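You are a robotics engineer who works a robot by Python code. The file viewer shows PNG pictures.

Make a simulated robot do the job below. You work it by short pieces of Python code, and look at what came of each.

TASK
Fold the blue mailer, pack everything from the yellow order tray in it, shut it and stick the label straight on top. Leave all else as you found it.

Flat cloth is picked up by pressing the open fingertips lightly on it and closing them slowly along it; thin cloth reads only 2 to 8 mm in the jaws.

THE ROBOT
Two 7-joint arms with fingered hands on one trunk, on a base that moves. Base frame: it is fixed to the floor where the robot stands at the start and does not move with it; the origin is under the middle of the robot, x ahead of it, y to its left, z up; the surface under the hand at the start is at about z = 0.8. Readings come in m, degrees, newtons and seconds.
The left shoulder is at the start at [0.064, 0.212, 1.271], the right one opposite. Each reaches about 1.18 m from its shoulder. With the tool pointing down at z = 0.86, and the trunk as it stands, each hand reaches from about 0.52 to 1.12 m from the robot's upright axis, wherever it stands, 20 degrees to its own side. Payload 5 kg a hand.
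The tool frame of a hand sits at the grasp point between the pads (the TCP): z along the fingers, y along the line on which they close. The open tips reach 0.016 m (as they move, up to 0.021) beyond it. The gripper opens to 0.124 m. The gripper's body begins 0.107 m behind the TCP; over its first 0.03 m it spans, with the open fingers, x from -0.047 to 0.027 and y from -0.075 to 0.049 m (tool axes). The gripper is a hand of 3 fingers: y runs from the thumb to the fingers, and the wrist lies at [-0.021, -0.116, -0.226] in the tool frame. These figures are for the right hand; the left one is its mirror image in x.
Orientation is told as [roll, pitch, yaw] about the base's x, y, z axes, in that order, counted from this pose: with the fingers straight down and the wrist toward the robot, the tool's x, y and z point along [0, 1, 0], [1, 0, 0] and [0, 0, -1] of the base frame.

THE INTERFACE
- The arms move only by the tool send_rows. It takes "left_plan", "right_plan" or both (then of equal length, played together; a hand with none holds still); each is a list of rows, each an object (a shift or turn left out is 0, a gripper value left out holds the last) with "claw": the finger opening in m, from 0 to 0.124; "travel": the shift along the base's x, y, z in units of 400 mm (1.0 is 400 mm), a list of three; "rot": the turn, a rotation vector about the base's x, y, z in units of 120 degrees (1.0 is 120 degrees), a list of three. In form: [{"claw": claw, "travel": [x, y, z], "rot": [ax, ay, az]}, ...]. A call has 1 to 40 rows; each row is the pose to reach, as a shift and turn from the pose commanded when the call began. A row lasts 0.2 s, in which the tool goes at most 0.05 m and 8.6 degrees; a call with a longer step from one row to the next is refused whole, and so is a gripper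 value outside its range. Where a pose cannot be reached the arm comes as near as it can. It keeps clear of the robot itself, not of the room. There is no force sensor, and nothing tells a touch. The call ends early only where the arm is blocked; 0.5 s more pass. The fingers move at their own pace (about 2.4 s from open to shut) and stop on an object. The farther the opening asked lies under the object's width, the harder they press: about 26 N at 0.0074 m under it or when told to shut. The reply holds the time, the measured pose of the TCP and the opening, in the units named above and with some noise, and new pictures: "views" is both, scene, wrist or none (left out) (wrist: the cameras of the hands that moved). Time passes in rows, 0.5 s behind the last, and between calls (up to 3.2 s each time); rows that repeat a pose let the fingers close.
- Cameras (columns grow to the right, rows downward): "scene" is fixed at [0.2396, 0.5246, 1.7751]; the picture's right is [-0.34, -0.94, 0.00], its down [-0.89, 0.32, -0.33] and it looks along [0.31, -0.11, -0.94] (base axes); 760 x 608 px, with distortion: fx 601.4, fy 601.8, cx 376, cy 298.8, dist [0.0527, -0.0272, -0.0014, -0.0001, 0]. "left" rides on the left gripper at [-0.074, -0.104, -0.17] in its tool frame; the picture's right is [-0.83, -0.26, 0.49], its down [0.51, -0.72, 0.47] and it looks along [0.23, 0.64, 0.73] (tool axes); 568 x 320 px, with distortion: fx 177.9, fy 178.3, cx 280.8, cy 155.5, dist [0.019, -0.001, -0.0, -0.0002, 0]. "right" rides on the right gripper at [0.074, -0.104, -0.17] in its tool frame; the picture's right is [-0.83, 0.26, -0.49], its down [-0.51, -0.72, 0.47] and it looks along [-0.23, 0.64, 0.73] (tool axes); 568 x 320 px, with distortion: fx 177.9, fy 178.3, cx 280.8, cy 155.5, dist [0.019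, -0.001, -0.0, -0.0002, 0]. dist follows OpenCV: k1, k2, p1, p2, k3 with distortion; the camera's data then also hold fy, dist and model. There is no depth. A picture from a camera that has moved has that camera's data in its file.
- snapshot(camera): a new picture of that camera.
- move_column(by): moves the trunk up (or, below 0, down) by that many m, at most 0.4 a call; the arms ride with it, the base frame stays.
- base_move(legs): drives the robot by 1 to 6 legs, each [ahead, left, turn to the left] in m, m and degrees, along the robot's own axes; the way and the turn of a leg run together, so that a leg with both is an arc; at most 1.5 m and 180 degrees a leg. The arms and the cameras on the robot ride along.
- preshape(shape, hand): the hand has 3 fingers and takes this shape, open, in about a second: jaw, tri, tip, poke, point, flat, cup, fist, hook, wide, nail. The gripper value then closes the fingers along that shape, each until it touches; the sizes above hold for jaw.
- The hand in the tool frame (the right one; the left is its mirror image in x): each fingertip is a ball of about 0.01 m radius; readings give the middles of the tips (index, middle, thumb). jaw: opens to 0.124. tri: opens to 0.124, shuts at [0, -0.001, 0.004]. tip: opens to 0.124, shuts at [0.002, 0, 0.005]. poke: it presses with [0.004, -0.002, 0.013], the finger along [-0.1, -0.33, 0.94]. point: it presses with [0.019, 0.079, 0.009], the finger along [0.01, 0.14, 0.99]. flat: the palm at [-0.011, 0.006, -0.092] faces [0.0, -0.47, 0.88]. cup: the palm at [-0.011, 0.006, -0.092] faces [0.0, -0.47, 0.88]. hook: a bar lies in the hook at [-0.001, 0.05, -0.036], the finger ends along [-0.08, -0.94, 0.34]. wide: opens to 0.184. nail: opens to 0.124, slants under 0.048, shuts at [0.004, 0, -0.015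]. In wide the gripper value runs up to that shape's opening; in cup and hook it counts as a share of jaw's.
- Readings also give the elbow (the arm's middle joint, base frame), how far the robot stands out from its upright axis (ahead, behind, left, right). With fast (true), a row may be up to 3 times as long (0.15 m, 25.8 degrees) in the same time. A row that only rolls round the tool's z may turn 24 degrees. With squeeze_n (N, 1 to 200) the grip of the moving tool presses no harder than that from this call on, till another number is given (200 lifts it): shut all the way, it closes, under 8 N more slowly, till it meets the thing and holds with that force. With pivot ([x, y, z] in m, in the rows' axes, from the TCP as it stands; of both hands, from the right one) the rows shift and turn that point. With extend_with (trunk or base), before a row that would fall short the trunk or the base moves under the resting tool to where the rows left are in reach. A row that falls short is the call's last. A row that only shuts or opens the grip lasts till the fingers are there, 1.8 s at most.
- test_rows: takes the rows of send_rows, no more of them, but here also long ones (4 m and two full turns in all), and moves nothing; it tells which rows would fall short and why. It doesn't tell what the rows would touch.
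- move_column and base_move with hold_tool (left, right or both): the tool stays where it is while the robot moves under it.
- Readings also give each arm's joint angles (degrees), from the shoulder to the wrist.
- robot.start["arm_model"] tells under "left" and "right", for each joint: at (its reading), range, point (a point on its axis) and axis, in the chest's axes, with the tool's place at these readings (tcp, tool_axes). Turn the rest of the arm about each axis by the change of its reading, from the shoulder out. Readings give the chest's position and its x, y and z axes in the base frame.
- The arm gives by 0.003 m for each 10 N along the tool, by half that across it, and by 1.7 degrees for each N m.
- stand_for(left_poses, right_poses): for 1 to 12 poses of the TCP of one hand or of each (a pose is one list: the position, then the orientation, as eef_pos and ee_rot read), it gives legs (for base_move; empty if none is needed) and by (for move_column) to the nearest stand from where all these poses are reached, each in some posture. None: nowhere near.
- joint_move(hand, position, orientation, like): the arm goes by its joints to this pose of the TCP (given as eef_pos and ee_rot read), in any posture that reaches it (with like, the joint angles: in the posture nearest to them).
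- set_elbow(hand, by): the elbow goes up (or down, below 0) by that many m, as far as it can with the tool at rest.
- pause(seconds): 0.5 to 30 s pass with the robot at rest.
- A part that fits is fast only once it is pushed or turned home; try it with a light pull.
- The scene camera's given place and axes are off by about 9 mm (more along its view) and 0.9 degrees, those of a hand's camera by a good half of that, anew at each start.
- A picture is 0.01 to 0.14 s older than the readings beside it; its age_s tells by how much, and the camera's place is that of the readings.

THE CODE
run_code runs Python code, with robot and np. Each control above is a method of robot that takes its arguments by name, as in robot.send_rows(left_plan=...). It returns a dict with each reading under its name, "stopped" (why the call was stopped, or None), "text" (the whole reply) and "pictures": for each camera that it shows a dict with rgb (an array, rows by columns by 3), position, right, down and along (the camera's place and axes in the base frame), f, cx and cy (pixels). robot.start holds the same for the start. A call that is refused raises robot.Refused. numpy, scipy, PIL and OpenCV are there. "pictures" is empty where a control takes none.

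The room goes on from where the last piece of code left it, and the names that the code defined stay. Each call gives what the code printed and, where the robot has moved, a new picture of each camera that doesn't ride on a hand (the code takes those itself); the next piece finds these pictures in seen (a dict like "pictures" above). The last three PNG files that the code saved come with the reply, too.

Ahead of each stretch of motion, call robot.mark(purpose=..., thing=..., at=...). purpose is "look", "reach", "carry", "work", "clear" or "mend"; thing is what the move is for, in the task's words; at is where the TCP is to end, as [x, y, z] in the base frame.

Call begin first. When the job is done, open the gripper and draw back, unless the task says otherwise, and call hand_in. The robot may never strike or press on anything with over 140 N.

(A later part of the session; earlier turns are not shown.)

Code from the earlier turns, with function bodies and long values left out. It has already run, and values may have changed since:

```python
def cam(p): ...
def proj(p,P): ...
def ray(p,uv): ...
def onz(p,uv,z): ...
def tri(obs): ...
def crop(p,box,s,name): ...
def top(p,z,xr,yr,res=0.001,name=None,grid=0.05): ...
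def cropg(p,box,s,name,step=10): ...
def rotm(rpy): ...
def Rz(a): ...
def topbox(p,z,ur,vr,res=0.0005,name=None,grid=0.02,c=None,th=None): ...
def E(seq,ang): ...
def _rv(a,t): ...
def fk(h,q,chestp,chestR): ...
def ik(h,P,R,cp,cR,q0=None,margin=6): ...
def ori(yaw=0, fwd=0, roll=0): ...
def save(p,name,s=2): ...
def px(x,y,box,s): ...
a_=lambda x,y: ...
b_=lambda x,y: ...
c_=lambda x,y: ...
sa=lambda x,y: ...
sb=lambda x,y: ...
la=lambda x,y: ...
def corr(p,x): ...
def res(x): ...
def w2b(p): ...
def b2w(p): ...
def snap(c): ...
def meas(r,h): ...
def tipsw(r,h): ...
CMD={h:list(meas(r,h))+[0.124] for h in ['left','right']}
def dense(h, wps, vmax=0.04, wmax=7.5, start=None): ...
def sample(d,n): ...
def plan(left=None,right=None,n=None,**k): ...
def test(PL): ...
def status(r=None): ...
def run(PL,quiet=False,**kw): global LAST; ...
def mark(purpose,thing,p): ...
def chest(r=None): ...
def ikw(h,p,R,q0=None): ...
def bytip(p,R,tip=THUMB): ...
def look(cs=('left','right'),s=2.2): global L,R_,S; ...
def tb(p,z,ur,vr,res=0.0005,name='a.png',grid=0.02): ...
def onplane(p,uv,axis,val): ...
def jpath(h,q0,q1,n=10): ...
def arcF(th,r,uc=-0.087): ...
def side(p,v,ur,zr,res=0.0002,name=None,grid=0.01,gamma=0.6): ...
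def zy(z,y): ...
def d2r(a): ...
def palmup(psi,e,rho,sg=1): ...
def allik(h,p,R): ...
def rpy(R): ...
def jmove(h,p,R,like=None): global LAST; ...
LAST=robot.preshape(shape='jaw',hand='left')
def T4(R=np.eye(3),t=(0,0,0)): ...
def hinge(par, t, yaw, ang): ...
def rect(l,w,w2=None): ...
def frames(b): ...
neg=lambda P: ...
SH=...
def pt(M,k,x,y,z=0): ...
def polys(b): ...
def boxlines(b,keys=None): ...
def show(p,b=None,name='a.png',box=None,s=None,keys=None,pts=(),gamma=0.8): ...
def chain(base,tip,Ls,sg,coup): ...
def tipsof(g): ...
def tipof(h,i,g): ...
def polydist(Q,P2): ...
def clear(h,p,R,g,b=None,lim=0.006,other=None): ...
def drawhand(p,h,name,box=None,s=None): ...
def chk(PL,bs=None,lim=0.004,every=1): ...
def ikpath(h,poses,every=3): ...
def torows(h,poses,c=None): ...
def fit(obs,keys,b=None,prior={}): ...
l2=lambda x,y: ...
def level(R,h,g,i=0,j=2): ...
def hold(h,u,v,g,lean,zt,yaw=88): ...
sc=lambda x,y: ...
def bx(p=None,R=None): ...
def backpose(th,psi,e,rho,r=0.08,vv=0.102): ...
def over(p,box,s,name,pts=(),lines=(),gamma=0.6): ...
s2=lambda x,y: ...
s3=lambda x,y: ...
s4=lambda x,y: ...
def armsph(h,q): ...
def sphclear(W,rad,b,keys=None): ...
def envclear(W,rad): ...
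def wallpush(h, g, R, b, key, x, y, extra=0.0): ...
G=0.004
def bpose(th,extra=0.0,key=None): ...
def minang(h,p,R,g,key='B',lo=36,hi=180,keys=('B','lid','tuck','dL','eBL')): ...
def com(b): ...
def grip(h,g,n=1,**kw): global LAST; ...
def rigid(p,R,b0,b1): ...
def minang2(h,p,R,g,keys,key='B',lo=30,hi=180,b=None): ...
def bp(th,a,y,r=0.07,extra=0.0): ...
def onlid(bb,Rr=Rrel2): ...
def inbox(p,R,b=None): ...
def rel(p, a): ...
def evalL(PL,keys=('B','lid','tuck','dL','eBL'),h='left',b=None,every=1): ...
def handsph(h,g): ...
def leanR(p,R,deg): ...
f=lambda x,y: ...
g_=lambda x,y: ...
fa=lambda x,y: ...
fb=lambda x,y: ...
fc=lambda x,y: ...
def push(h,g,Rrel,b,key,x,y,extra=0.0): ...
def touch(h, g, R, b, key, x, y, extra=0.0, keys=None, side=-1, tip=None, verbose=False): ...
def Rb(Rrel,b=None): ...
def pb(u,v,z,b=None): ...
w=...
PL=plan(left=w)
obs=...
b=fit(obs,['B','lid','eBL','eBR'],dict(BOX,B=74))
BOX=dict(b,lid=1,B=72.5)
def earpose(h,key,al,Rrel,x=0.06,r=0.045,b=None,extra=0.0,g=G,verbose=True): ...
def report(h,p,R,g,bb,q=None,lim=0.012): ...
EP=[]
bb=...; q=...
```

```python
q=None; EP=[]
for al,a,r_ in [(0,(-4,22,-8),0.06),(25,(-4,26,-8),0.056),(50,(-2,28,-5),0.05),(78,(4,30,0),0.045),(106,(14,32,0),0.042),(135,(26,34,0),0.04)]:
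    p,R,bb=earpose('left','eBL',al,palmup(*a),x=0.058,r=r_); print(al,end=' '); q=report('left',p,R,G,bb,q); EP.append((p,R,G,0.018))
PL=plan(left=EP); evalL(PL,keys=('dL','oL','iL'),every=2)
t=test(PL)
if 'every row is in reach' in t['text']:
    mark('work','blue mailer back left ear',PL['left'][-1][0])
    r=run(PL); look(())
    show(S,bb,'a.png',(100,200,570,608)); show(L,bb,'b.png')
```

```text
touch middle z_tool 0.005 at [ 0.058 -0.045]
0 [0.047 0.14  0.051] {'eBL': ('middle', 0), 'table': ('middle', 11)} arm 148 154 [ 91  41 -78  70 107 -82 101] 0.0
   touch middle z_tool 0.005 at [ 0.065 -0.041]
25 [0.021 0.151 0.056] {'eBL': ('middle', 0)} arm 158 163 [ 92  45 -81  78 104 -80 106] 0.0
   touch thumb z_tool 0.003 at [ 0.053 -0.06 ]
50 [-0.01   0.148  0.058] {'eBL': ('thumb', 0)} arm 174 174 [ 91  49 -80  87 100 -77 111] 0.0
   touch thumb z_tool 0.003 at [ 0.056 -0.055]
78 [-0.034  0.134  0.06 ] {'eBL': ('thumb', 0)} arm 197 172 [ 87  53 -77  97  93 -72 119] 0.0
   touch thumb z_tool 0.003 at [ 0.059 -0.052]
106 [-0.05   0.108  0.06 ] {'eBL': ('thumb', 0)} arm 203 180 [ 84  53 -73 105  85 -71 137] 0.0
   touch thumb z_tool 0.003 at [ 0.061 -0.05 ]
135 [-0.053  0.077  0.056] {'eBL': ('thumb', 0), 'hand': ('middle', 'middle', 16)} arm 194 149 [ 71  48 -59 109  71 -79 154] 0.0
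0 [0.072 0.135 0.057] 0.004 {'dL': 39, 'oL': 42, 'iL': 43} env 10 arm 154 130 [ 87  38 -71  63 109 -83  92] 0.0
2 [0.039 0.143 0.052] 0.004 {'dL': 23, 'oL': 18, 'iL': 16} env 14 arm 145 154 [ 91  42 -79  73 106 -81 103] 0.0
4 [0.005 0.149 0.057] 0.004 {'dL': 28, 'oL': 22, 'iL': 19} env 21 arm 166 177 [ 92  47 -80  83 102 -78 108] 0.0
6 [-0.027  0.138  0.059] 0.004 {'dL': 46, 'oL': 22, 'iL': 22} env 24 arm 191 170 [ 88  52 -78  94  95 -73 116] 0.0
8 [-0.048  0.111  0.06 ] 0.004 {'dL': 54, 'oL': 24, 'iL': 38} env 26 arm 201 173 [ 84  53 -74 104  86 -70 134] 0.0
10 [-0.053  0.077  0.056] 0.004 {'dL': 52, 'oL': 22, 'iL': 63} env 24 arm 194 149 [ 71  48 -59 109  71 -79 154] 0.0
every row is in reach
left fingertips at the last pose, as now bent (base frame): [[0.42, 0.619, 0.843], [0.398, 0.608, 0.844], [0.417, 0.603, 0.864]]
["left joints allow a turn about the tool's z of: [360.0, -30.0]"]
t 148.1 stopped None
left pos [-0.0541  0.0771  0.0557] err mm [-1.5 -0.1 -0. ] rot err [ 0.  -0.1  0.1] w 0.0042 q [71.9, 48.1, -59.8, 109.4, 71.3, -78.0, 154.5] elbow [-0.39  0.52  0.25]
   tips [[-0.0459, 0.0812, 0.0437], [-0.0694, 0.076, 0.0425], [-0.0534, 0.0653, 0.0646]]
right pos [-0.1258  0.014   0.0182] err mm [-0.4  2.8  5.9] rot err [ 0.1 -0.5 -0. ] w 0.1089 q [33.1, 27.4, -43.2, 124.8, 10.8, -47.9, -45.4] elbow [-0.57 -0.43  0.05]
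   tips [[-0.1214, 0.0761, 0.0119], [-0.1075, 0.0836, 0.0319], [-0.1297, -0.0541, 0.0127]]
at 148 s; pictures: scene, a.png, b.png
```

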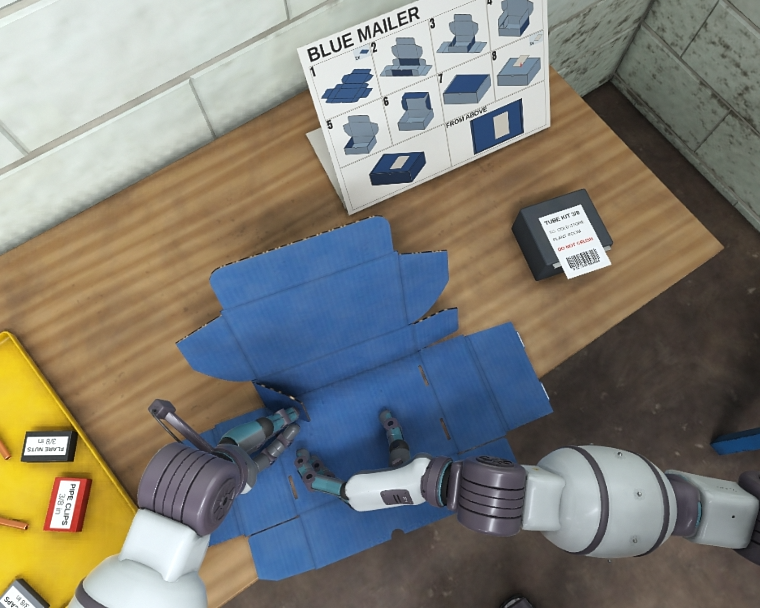

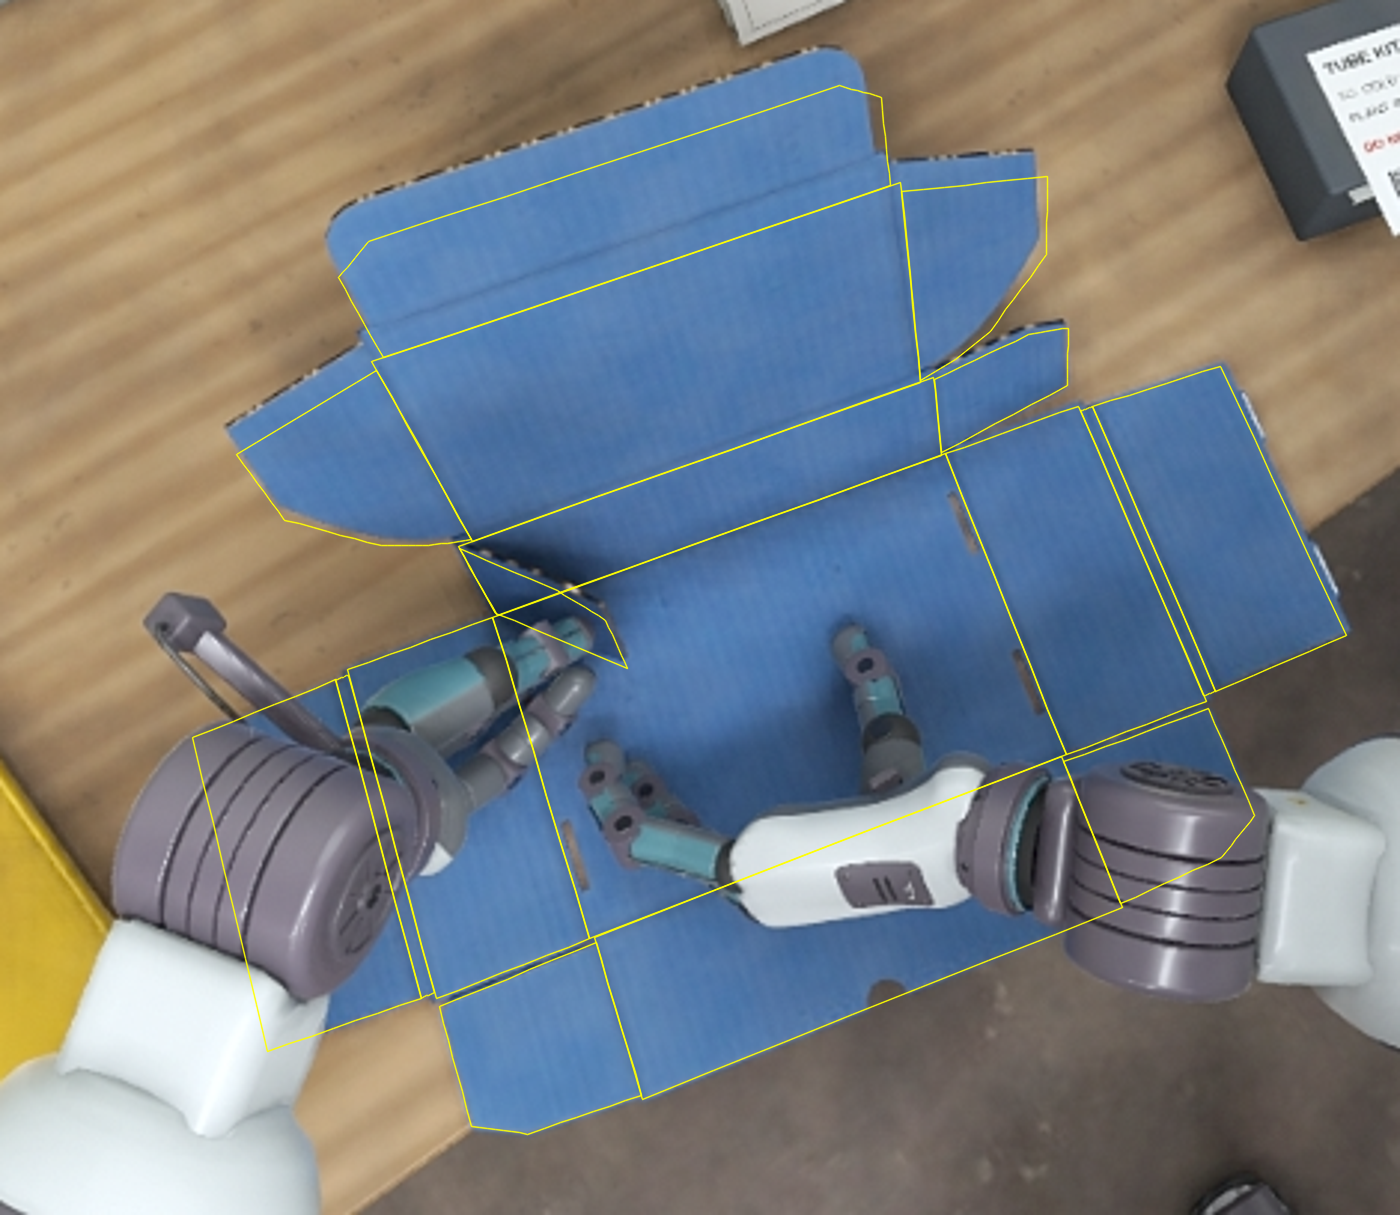

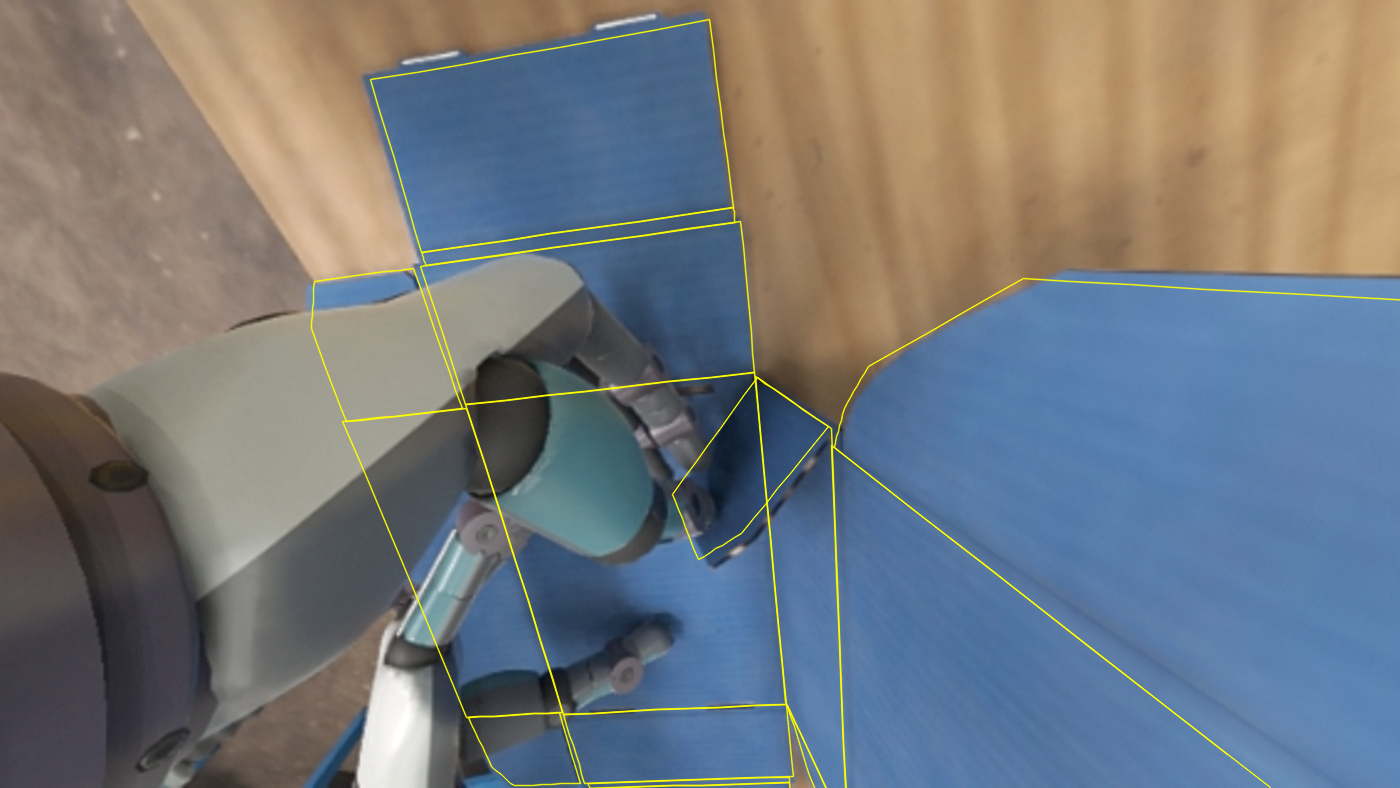

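```python
BOX['eBL']=72
def hdir(az,e,rho):
    z=np.array([np.cos(d2r(az))*np.cos(d2r(e)),np.sin(d2r(az))*np.cos(d2r(e)),-np.sin(d2r(e))])
    sd=np.array([-np.sin(d2r(az)),np.cos(d2r(az)),0]); up=np.cross(z,sd)
    return zy(z,np.cos(d2r(rho))*up+np.sin(d2r(rho))*sd)
for lean in (10,0):
    p,R=inbox(*hold('right',0.038,-0.015,0.124,lean,0.008)); print('lean',lean,end=' '); report('right',p,R,0.124,dict(BOX,F=143))
pH3,RH3=inbox(*hold('right',0.038,-0.015,0.124,4,0.008))
sv=list(CMD['right']); CMD['right']=[pH3,RH3,0.124]
GF=0.022
for az,e,rho in [(-55,35,0),(-45,35,0),(-50,30,30),(-50,25,45),(-40,35,20)]:
    print('---',az,e,rho); q=None
    for th in (0,45,90,142):
        bb=dict(BOX,F=th); R=Rb(hdir(az,e,rho)); M=frames(bb)
        p=pt(M,'F',0.066,-0.02)-M['F'][:3,2]*0.012-R@tipof('left',2,GF)
        print(th,end=' '); q=report('left',p,R,GF,bb,q,0.008)
CMD['right']=sv
```

```text
lean 10 [-0.085 -0.036  0.012] {'base': ('thumb', -6), 'table': ('thumb', -4), 'hand': ('middle', 'thumb', 11)} arm 105 152 [ 71  41 -66 111  58 -55 -15] 0.0
lean 0 [-0.085 -0.036  0.012] {'base': ('thumb', -5), 'table': ('thumb', -3), 'hand': ('middle', 'thumb', 12)} arm 69 155 [ 74  40 -67 105  71 -57 -19] 0.0
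--- -55 35 0
0 [-0.262  0.036  0.008] {'F': ('thumb', -3)} arm 150 132 [ 25  57 -45 117 -12  27  48] 0.0
45 [-0.252  0.033  0.059] {'F': ('thumb', 1)} arm 153 138 [ 30  60 -46 121  -9  23  51] 0.0
90 [-0.21   0.023  0.086] {'F': ('thumb', 1)} arm 158 126 [ 39  59 -50 120 -10  21  56] 0.0
142 [-0.155  0.009  0.07 ] {'F': ('thumb', 1), 'hand': ('middle', 'palm', 14)} arm 134 87 [ 46  54 -54 113 -13  23  60] 0.0
--- -45 35 0
0 [-0.261  0.036  0.008] {'F': ('thumb', -2)} arm 170 163 [ 19  56 -42 120   6  19  28] 0.0
45 [-0.25   0.034  0.059] {'F': ('thumb', 1)} arm 177 169 [ 21  58 -40 125   8  14  30] 0.0
90 [-0.209  0.023  0.086] {'F': ('thumb', 1)} arm 189 153 [ 29  57 -43 125   3  11  39] 0.0
142 [-0.154  0.01   0.07 ] {'F': ('thumb', 0), 'hand': ('middle', 'palm', 12)} arm 155 101 [ 38  53 -48 117  -2  12  46] 0.0
--- -50 30 30
0 [-0.253  0.044  0.007] {'F': ('thumb', -2), 'table': ('middle', 7)} arm 163 160 [  59   63  -95  120 -102  -42  169] 0.0
45 [-0.243  0.041  0.057] {'F': ('thumb', 0)} arm 180 176 [ 56  66 -87 126 -97 -36 166] 0.0
90 [-0.201  0.031  0.085] {'F': ('thumb', 1)} arm 191 154 [ 53  64 -76 125 -93 -29 164] 0.0
142 [-0.146  0.017  0.069] {'F': ('thumb', 1), 'hand': ('middle', 'index', 8)} arm 159 105 [ 60  59 -80 118 -93 -28 168] 0.0
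--- -50 25 45
0 [-0.251  0.048  0.004] {'F': ('middle', -7), 'table': ('middle', -1)} arm 177 176 [  60   62 -100  121  -90  -50  171] 0.0018
45 [-0.24   0.046  0.054] {'F': ('thumb', -1)} arm 198 192 [ 39  64 -71 126 -92 -36 170] 0.0
90 [-0.198  0.035  0.082] {'F': ('thumb', 0)} arm 219 174 [ 16  49 -34 126 -90 -11 163] 0.0
142 [-0.143  0.022  0.066] {'F': ('thumb', 1), 'hand': ('middle', 'index', 12)} arm 174 116 [ 25  46 -38 119 -90  -9 164] 0.0
--- -40 35 20
0 [-0.255  0.042  0.007] {'F': ('thumb', -3)} arm 186 189 [ 41  63 -75 124 -94 -35 148] 0.0
45 [-0.244  0.039  0.057] {'F': ('thumb', 0)} arm 202 205 [ 21  59 -46 130 -89 -19 140] 0.0
90 [-0.202  0.029  0.085] {'F': ('thumb', 0)} arm 223 186 [ 12  44 -26 129  15  -4  33] 0.0
142 [-0.147  0.015  0.069] {'F': ('thumb', 1), 'hand': ('middle', 'palm', 9)} arm 189 136 [ 21  42 -31 123  20  -4  29] 0.0
at 148 s; pictures: none, as the robot has not moved
```

```python
def touch2(h,g,R,b,key,x,y,keys=None,side=-1,tip=None):
    M=frames(b); n=side*M[key][:3,2]; C,rad,nm=handsph(h,g); D=C@R.T
    p0=pt(M,key,x,y)-(R@tipof(h,tip,g) if tip is not None else 0); keys=keys or (key,)
    def dd(s):
        return np.array([polydist((D+p0+n*s-M[k][:3,3])@M[k][:3,:3],SH[k])-rad-0.001 for k in keys])
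    s=0.2
    for _ in range(60):
        d=dd(s); m=d.min()
        if m<0.0002 or s<-0.05: break
        s-=m
    k,i=np.unravel_index(d.argmin(),d.shape); q=(D[i]+p0+n*s-M[keys[k]][:3,3])@M[keys[k]][:3,:3]
    return p0+n*s,(keys[k],nm[i],round(C[i,2],3),q[:2].round(3).tolist()),s
q0=np.array(LAST['left_joint angles'])
bb=dict(BOX,F=0)
for az in (-80,-65,-50,-35):
  for e,rho,g,tip in [(55,0,0.03,2),(45,0,0.03,2),(45,-30,0.03,2),(35,-30,0.03,2),(10,180,0.03,1),(20,180,0.03,1),(0,180,0.03,1),(30,180,0.03,1)]:
    R=Rb(hdir(az,e,rho)); M=frames(bb)
    p=pt(M,'F',0.068,-0.04)-M['F'][:3,2]*0.014-R@tipof('left',tip,g)
    o=ikw('left',p,R,[50,55,-55,115,60,-40,40 if rho<90 else 150])
    print(az,e,rho,clear('left',p,R,g,bb,0.004),o[0].astype(int),o[1])
```

```text
-80 55 0 {'F': ('thumb', -13)} [ 27  41 -24 114 105 -65 -74] 0.0
-80 45 0 {'F': ('thumb', -13)} [ 22  35 -16 110 112 -71 -81] 0.0
-80 45 -30 {'F': ('thumb', -14)} [  34   42  -30  107  119  -79 -107] 0.0
-80 35 -30 {'F': ('thumb', -15), 'eFL': ('thumb', 0)} [ 56  55 -67 102 -30  66  46] 0.0
-80 10 180 {'F': ('palm', -6), 'eFL': ('palm', -16), 'table': ('palm', -1)} [ 42  60 -47 122  86 -56 125] 0.0
-80 20 180 {'F': ('index', -12), 'eFL': ('index', -12), 'table': ('palm', 4)} [ 43  56 -45 125  74 -67 135] 0.0
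-80 0 180 {'F': ('palm', 3), 'eFL': ('palm', -17), 'table': ('palm', -3)} [ 35  58 -41 117  98 -54 111] 0.0
-80 30 180 {'F': ('index', -11), 'eFL': ('index', 2)} [ 48  54 -50 128  66 -77 144] 0.0
-65 55 0 {'F': ('thumb', -11)} [ 17  39 -16 120  95 -54 -65] 0.0
-65 45 0 {'F': ('thumb', -7)} [ 41  62 -56 116 -28  29  69] 0.0
-65 45 -30 {'F': ('thumb', -14)} [ 46  59 -56 113 -43  47  61] 0.0
-65 35 -30 {'F': ('thumb', -13)} [ 42  58 -55 109 -30  52  46] 0.0
-65 10 180 {'F': ('palm', -4), 'eFL': ('palm', -6)} [ 16  41 -16 128  67 -70 134] 0.0
-65 20 180 {'F': ('index', -12), 'eFL': ('index', -8)} [ 22  41 -20 130  59 -80 143] 0.0
-65 0 180 {'F': ('middle', 3), 'eFL': ('palm', 0)} [ 13  45 -16 124  79 -58 124] 0.0
-65 30 180 {'F': ('index', -11), 'eFL': ('index', 2)} [ 30  42 -29 132  53 -88 152] 0.0
-50 55 0 {'F': ('thumb', -8)} [ 54  67 -75 126   3   1  43] 0.0
-50 45 0 {'F': ('thumb', -4)} [ 31  62 -51 122 -11  12  51] 0.0
-50 45 -30 {'F': ('thumb', -8)} [ 37  61 -51 120 -43  30  61] 0.0
-50 35 -30 {'F': ('thumb', -3)} [ 29  58 -44 116 -29  37  43] 0.0
-50 10 180 {'F': ('index', 3)} [  6  23  -4 133  51 -78 138] 0.0
-50 20 180 {'F': ('index', 2)} [ 12  24  -9 135  43 -89 146] 0.0
-50 0 180 {'F': ('middle', 3)} [  2  24  -2 130  62 -67 130] 0.0
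-50 30 180 {'F': ('index', -6)} [ 19  27 -16 136  38 -99 154] 0.0
-35 55 0 {'F': ('thumb', -6)} [ 19  57 -39 131  16 -14  22] 0.0
-35 45 0 {'F': ('thumb', -3)} [ 12  54 -33 128  20   0  13] 0.0
-35 45 -30 {'F': ('thumb', -5)} [ 32  63 -52 125 -33  10  52] 0.0
-35 35 -30 {'F': ('thumb', -1)} [ 20  58 -41 122 -17  21  28] 0.0
-35 10 180 {'F': ('index', 3)} [  0   9  -1 138  36 -79 142] 0.0
-35 20 180 {'F': ('index', 3)} [  6   9  -4 139  28 -92 148] 0.0
-35 0 180 {'F': ('middle', 3)} [ -4  11   2 135  47 -66 135] 0.0
-35 30 180 {'F': ('index', 0)} [  12    9   -9  138   21 -105  152] 0.0
at 148 s; pictures: none, as the robot has not moved
```

```python
CMDr=list(CMD['right']); CMD['right']=[pH3,RH3,0.124]
for th,cands in [(0,[(-55,5,180),(-55,10,170)]),(45,[(-55,10,180),(-55,15,170)]),(90,[(-55,20,180),(-60,22,170)]),(120,[(-58,30,180),(-62,30,170),(-65,32,160)]),(142,[(-60,38,180),(-65,40,170),(-68,42,160),(-70,40,180),(-60,45,160)])]:
    bb=dict(BOX,F=th)
    for a in cands:
        R=Rb(hdir(*a)); p,inf,s=touch2('left',0.03,R,bb,'F',0.068,-0.04,keys=('F','eFL'),tip=0)
        print(th,a,inf,round(s,3),end=' '); report('left',p,R,0.03,bb,[30,45,-30,125,60,-75,140],0.006)
CMD['right']=CMDr
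```

```text
0 (-55, 5, 180) ('F', 'thumb', np.float64(-0.028), [0.089, -0.058]) 0.083 [-0.272  0.064 -0.057] {'F': ('thumb', 0)} arm 177 185 [  2  26  -7 125  59 -67 125] 0.0
0 (-55, 10, 170) ('F', 'thumb', np.float64(-0.023), [0.092, -0.042]) 0.075 [-0.275  0.06  -0.05 ] {'F': ('thumb', 0)} arm 193 207 [  0  22  -6 129  47 -68 121] 0.0
45 (-55, 10, 180) ('F', 'index', np.float64(0.004), [0.068, -0.04]) 0.011 [-0.26   0.059  0.067] {'F': ('index', 0)} arm 203 225 [ 11  30  -7 138  57 -81 144] 0.0
45 (-55, 15, 170) ('F', 'index', np.float64(0.004), [0.068, -0.04]) 0.011 [-0.263  0.056  0.065] {'F': ('index', 0)} arm 216 241 [ 10  28  -8 141  46 -83 139] 0.0
90 (-55, 20, 180) ('F', 'index', np.float64(0.004), [0.068, -0.04]) 0.011 [-0.214  0.044  0.094] {'F': ('index', 0)} arm 200 198 [ 28  34 -18 136  54 -91 158] 0.0
90 (-60, 22, 170) ('F', 'index', np.float64(0.004), [0.068, -0.04]) 0.011 [-0.219  0.043  0.092] {'F': ('index', 0)} arm 208 205 [ 29  38 -21 137  51 -88 149] 0.0
120 (-58, 30, 180) ('F', 'index', np.float64(0.004), [0.068, -0.04]) 0.011 [-0.179  0.032  0.089] {'F': ('index', 0)} arm 204 188 [ 46  40 -35 131  57 -94 166] 0.0
120 (-62, 30, 170) ('F', 'index', np.float64(0.004), [0.068, -0.04]) 0.011 [-0.184  0.032  0.088] {'F': ('index', 0)} arm 212 191 [ 45  42 -35 132  53 -90 155] 0.0
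120 (-65, 32, 160) ('F', 'index', np.float64(0.004), [0.068, -0.04]) 0.011 [-0.189  0.032  0.085] {'F': ('index', 0)} arm 219 197 [ 44  43 -37 134  47 -88 146] 0.0
142 (-60, 38, 180) ('F', 'index', np.float64(0.004), [0.068, -0.04]) 0.011 [-0.157  0.023  0.074] {'F': ('index', 0)} arm 203 178 [ 59  42 -49 125  59 -94 170] 0.0
142 (-65, 40, 170) ('F', 'index', np.float64(0.004), [0.068, -0.04]) 0.011 [-0.162  0.024  0.072] {'F': ('index', 0)} arm 213 187 [ 62  44 -54 127  55 -92 160] 0.0
142 (-68, 42, 160) ('F', 'index', np.float64(0.004), [0.068, -0.04]) 0.011 [-0.167  0.025  0.07 ] {'F': ('index', 0)} arm 219 190 [ 61  45 -55 129  49 -90 151] 0.0
142 (-70, 40, 180) ('F', 'index', np.float64(0.004), [0.068, -0.04]) 0.011 [-0.159  0.024  0.074] {'F': ('index', 0)} arm 216 193 [ 73  47 -64 123  67 -87 164] 0.0
142 (-60, 45, 160) ('F', 'index', np.float64(0.004), [0.068, -0.04]) 0.011 [-0.165  0.022  0.069] {'F': ('index', 0)} arm 216 195 [ 61  41 -55 130  45 -98 159] 0.0
at 148 s; pictures: none, as the robot has not moved
```

```python
GF=0.03
def fpose(th,a,r=0.067,y=-0.04,off=0.011,b=None):
    bb=dict(BOX if b is None else b,F=th); R=Rb(hdir(*a),bb); M=frames(bb)
    return pt(M,'F',r,y)-M['F'][:3,2]*off-R@tipof('left',0,GF),R
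A0=(-55,8,172)
wl=[(pb(0.02,0.135,0.064),Rb(palmup(24,32,0)),G,0.022),(pb(-0.02,0.19,0.08),Rb(hdir(-62,28,178)),0.012,0.035),(pb(-0.13,0.16,0.085),Rb(hdir(-58,20,175)),GF,0.04),
    (*fpose(0,A0,r=0.118,y=-0.075,off=-0.02),GF,0.035),(*fpose(0,A0,r=0.108,y=-0.06,off=0.018),GF,0.025),(*fpose(0,A0,off=0.017),GF,0.018)]
PL=plan(left=wl); n=len(PL['left']); print(n)
pr,Rr,_=CMD['right']; pa,Ra=inbox(*hold('right',0.0,0.008,0.124,50,0.03)); pu,Ru=inbox(*hold('right',0.038,-0.015,0.124,4,0.026))
Rg=[(pr,Rr,0.124)]*4+plan(right=[(pa,Ra,0.124,0.015),(pu,Ru,0.124),(pH3,RH3,0.124,0.008)])['right']; print(len(Rg))
Rg+=[Rg[-1]]*(n-len(Rg)); PL['right']=Rg
chk(PL,lambda t:dict(BOX,eBL=max(72,135-t*n*22)),0.006)
t=test(PL); evalL(PL,keys=('F',),every=3)
```

```text
15
15
0 {'left': {'hand': ('middle', 'middle', 18)}, 'right': {'base': ('thumb', -9), 'table': ('thumb', -7), 'hand': ('middle', 'middle', 18)}}
1 {'left': {'hand': ('middle', 'middle', 23)}, 'right': {'base': ('thumb', -9), 'table': ('thumb', -7), 'hand': ('middle', 'middle', 23)}}
2 {'right': {'base': ('thumb', -9), 'table': ('thumb', -7)}}
3 {'right': {'base': ('thumb', -9), 'table': ('thumb', -7)}}
4 {'right': {'base': ('thumb', 3), 'table': ('thumb', 5)}}
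13 {'right': {'base': ('thumb', 2), 'table': ('thumb', 4)}}
14 {'right': {'base': ('thumb', -6), 'table': ('thumb', -4)}}
every row is in reach
left fingertips at the last pose, as now bent (base frame): [[0.212, 0.547, 0.796], [0.192, 0.534, 0.793], [0.203, 0.538, 0.82]]
right fingertips at the last pose, as now bent (base frame): [[0.403, 0.557, 0.806], [0.428, 0.566, 0.809], [0.406, 0.428, 0.809]]
0 [-0.062  0.096  0.06 ] 0.004 {'F': 82} env 27 arm 207 160 [ 72  51 -60 110  74 -76 152] 0.0
3 [-0.096  0.178  0.08 ] 0.012 {'F': 86} env 39 arm 254 192 [ 63  63 -52 116  80 -68 146] 0.0
6 [-0.213  0.173  0.084] 0.03 {'F': 46} env 36 arm 275 235 [ 18  55  -7 132  70 -73 143] 0.0
9 [-0.295  0.12   0.052] 0.03 {'F': 24} env 63 arm 266 261 [ -2  34   3 139  60 -73 131] 0.0
12 [-0.301  0.084  0.007] 0.03 {'F': 15} env 62 arm 238 245 [ -3  26  -1 136  54 -70 125] 0.0
14 [-0.274  0.061  0.008] 0.03 {'F': 6} env 35 arm 209 220 [  2  25  -5 134  51 -72 127] 0.0
at 150 s; pictures: scene
```

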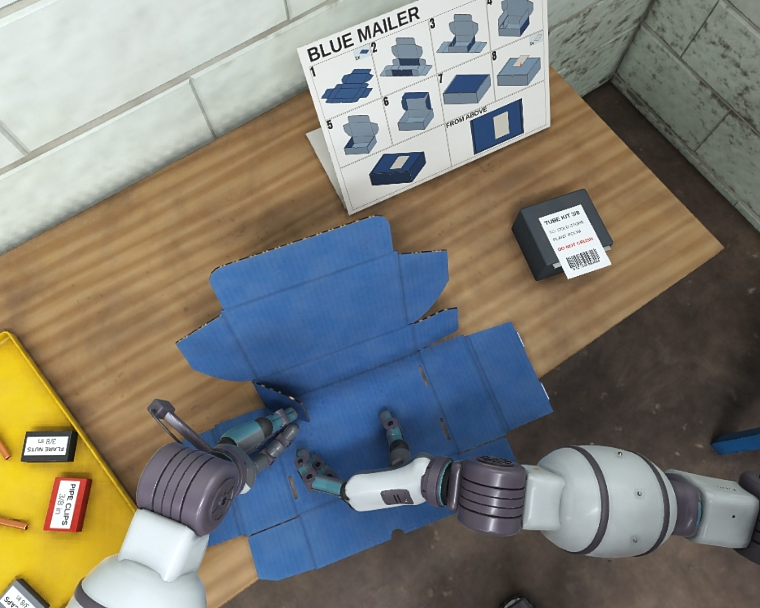

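```python
wl[-2]=wl[-2][:3]+(0.016,); wl[-1]=wl[-1][:3]+(0.014,)
PL=plan(left=wl); n=len(PL['left']); PL['right']=Rg+[Rg[-1]]*(n-len(Rg))
mark('reach','blue mailer front wall',PL['left'][-1][0])
r=run(PL); look(())
show(S,BOX,'a.png',(100,200,570,608)); show(L,BOX,'b.png'); show(R_,BOX,'c.png')
```

```text
["left joints allow a turn about the tool's z of: [360.0, -120.0]", "right joints allow a turn about the tool's z of: [160.0, -180.0]"]
t 155.1 stopped None
left pos [-0.2739  0.0622  0.008 ] err mm [0.1 0.9 0.1] rot err [0.  0.  0.1] w 0.0298 q [19.1, 59.4, -36.5, 134.1, 47.3, -41.3, 157.9] elbow [-0.65  0.59  0.2 ]
   tips [[-0.2616, 0.0656, -0.016], [-0.2843, 0.0564, -0.019], [-0.275, 0.0554, 0.0334]]
right pos [-0.084  -0.0334  0.0152] err mm [1.  2.6 3.2] rot err [ 0.3 -0.2  0. ] w 0.1171 q [47.2, 18.6, -27.5, 108.2, 49.9, -84.8, -35.6] elbow [-0.45 -0.37  0.06]
   tips [[-0.0727, 0.0349, 0.0101], [-0.0482, 0.0319, 0.0134], [-0.1033, -0.1046, 0.0112]]
at 155 s; pictures: scene, a.png, b.png, c.png
```

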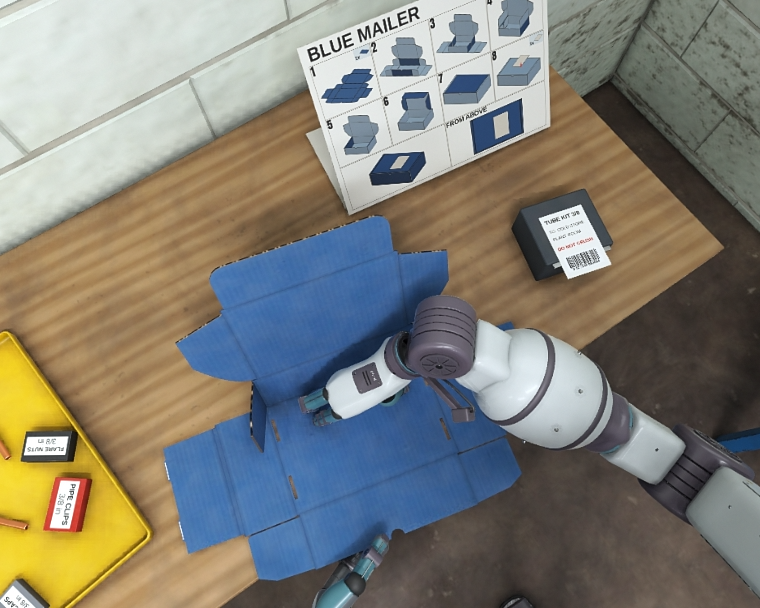

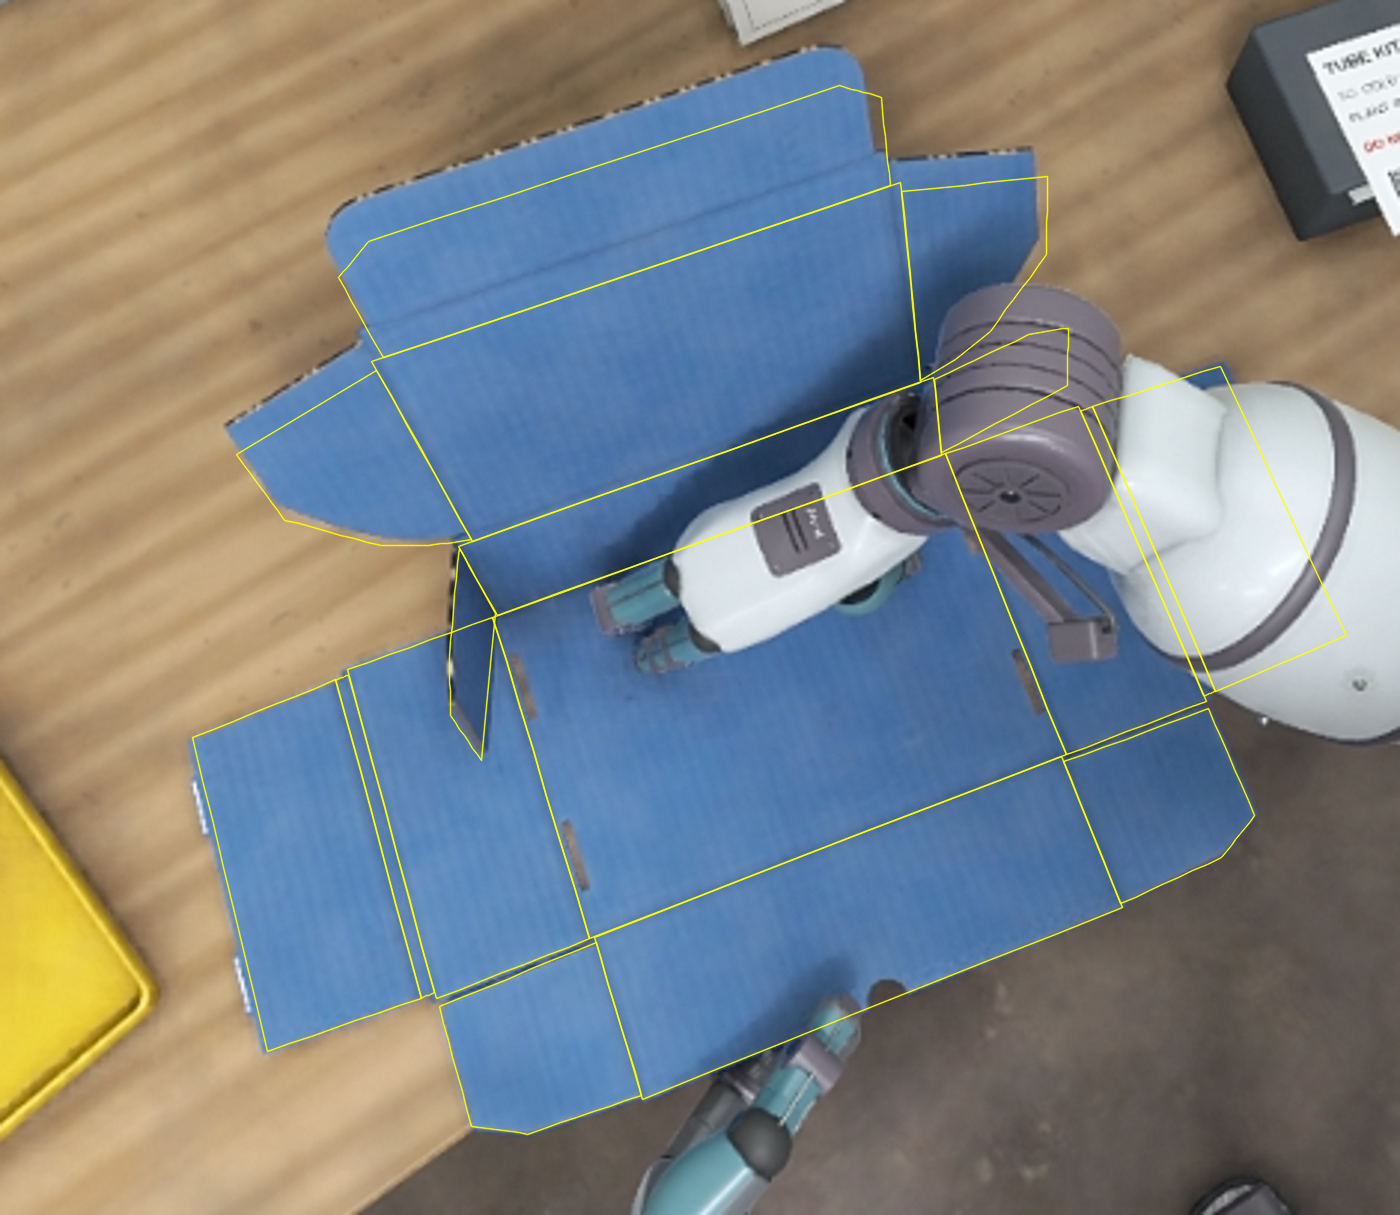

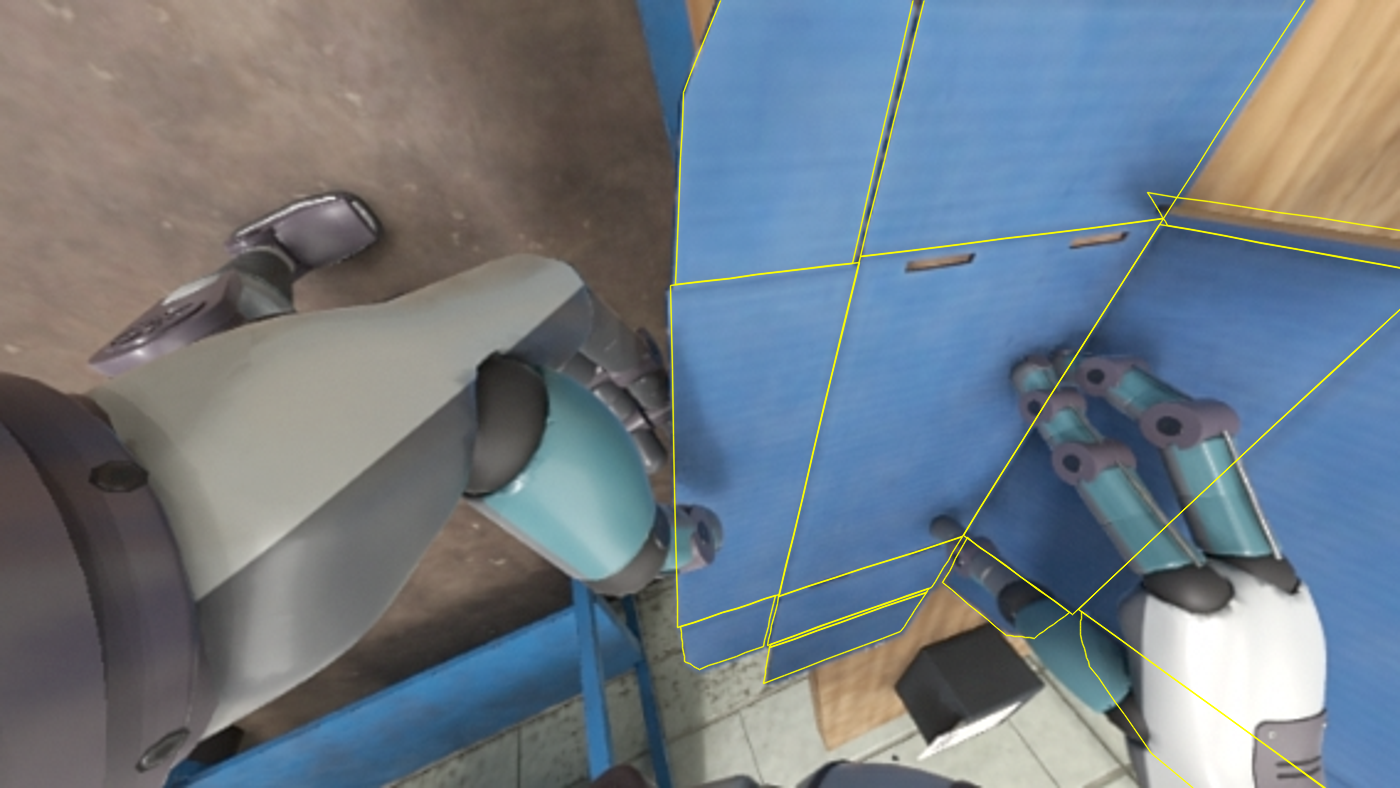

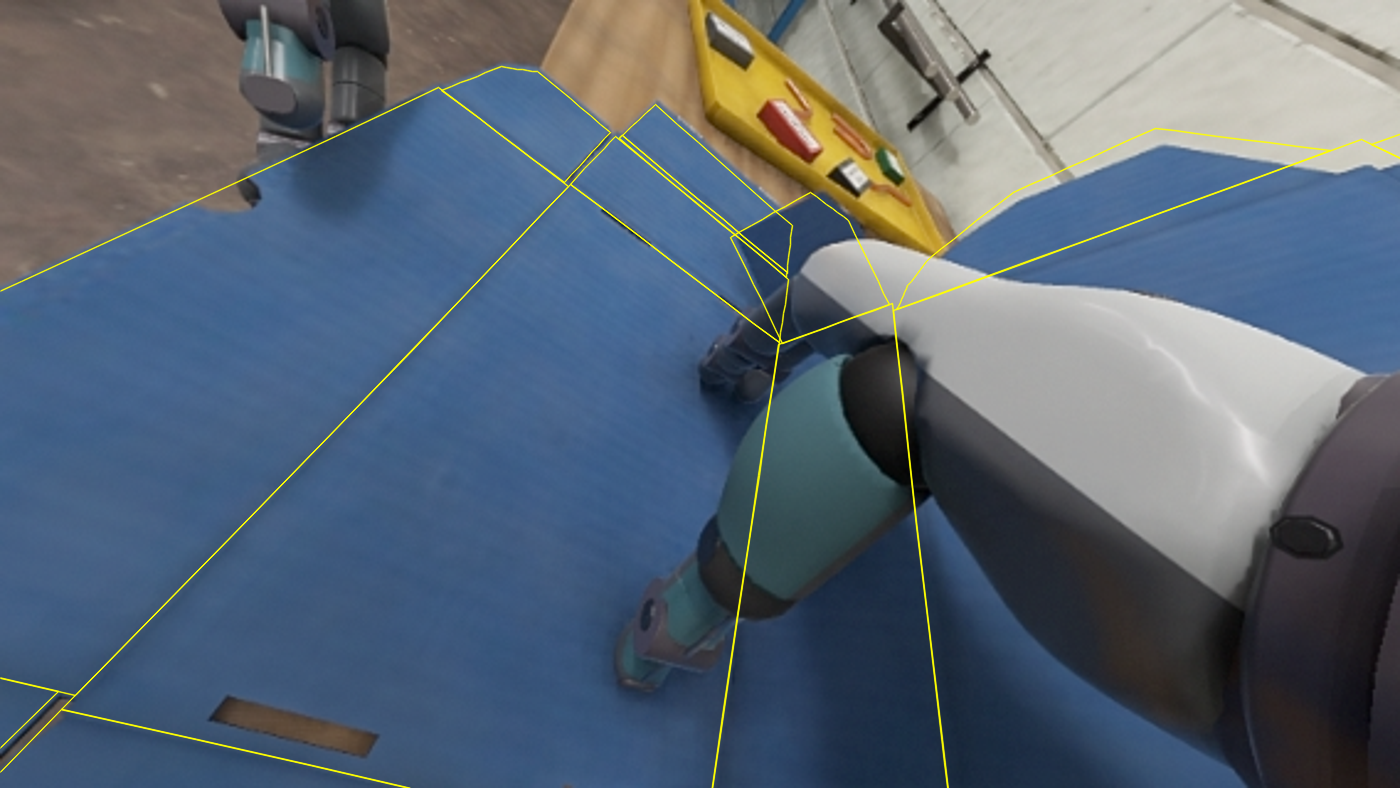

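```python
BOX['B']=68
wl=[(*fpose(th,a),GF,0.014) for th,a in [(0,A0),(22,(-55,9,171)),(45,(-56,13,169)),(68,(-58,17,167)),(90,(-61,22,165))]]
wl2=[(*fpose(th,a),GF,0.012) for th,a in [(108,(-64,28,162)),(125,(-67,34,158)),(143,(-70,42,155))]]
pH3=pH3-[0,0,0.002]
PA=plan(left=wl+wl2); PA['right']=[(pH3,RH3,0.124)]*len(PA['left']); t=test(PA)
PL=plan(left=wl); PL['right']=[(pH3,RH3,0.124)]*len(PL['left'])
if 'every row is in reach' in t['text']:
    mark('work','blue mailer front wall',PL['left'][-1][0])
    r=run(PL); look(()); bb=dict(BOX,F=90)
    show(S,bb,'a.png',(100,200,570,608)); show(L,bb,'b.png'); show(R_,bb,'c.png')
```

```text
every row is in reach
left fingertips at the last pose, as now bent (base frame): [[0.326, 0.55, 0.85], [0.304, 0.549, 0.842], [0.308, 0.514, 0.883]]
right fingertips at the last pose, as now bent (base frame): [[0.403, 0.565, 0.806], [0.428, 0.567, 0.807], [0.406, 0.426, 0.807]]
["left joints allow a turn about the tool's z of: [360.0, -40.0]", "right joints allow a turn about the tool's z of: [120.0, -180.0]"]
t 159.2 stopped None
left pos [-0.2237  0.0439  0.0895] err mm [-2.4  0.6 -0.5] rot err [0.5 0.4 0.1] w 0.0299 q [38.4, 51.9, -36.7, 138.3, 51.1, -73.3, 155.6] elbow [-0.55  0.55  0.17]
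   tips [[-0.2117, 0.0515, 0.0696], [-0.2335, 0.0471, 0.0618], [-0.2264, 0.0288, 0.111]]
right pos [-0.0845 -0.034   0.0192] err mm [0.5 2.  9.2] rot err [-0.3 -0.5 -0. ] w 0.1121 q [47.7, 18.6, -27.8, 108.2, 49.5, -85.3, -35.3] elbow [-0.45 -0.37  0.06]
   tips [[-0.0732, 0.0394, 0.0163], [-0.0503, 0.0318, 0.0168], [-0.1026, -0.1014, 0.0175]]
at 159 s; pictures: scene, a.png, b.png, c.png
```

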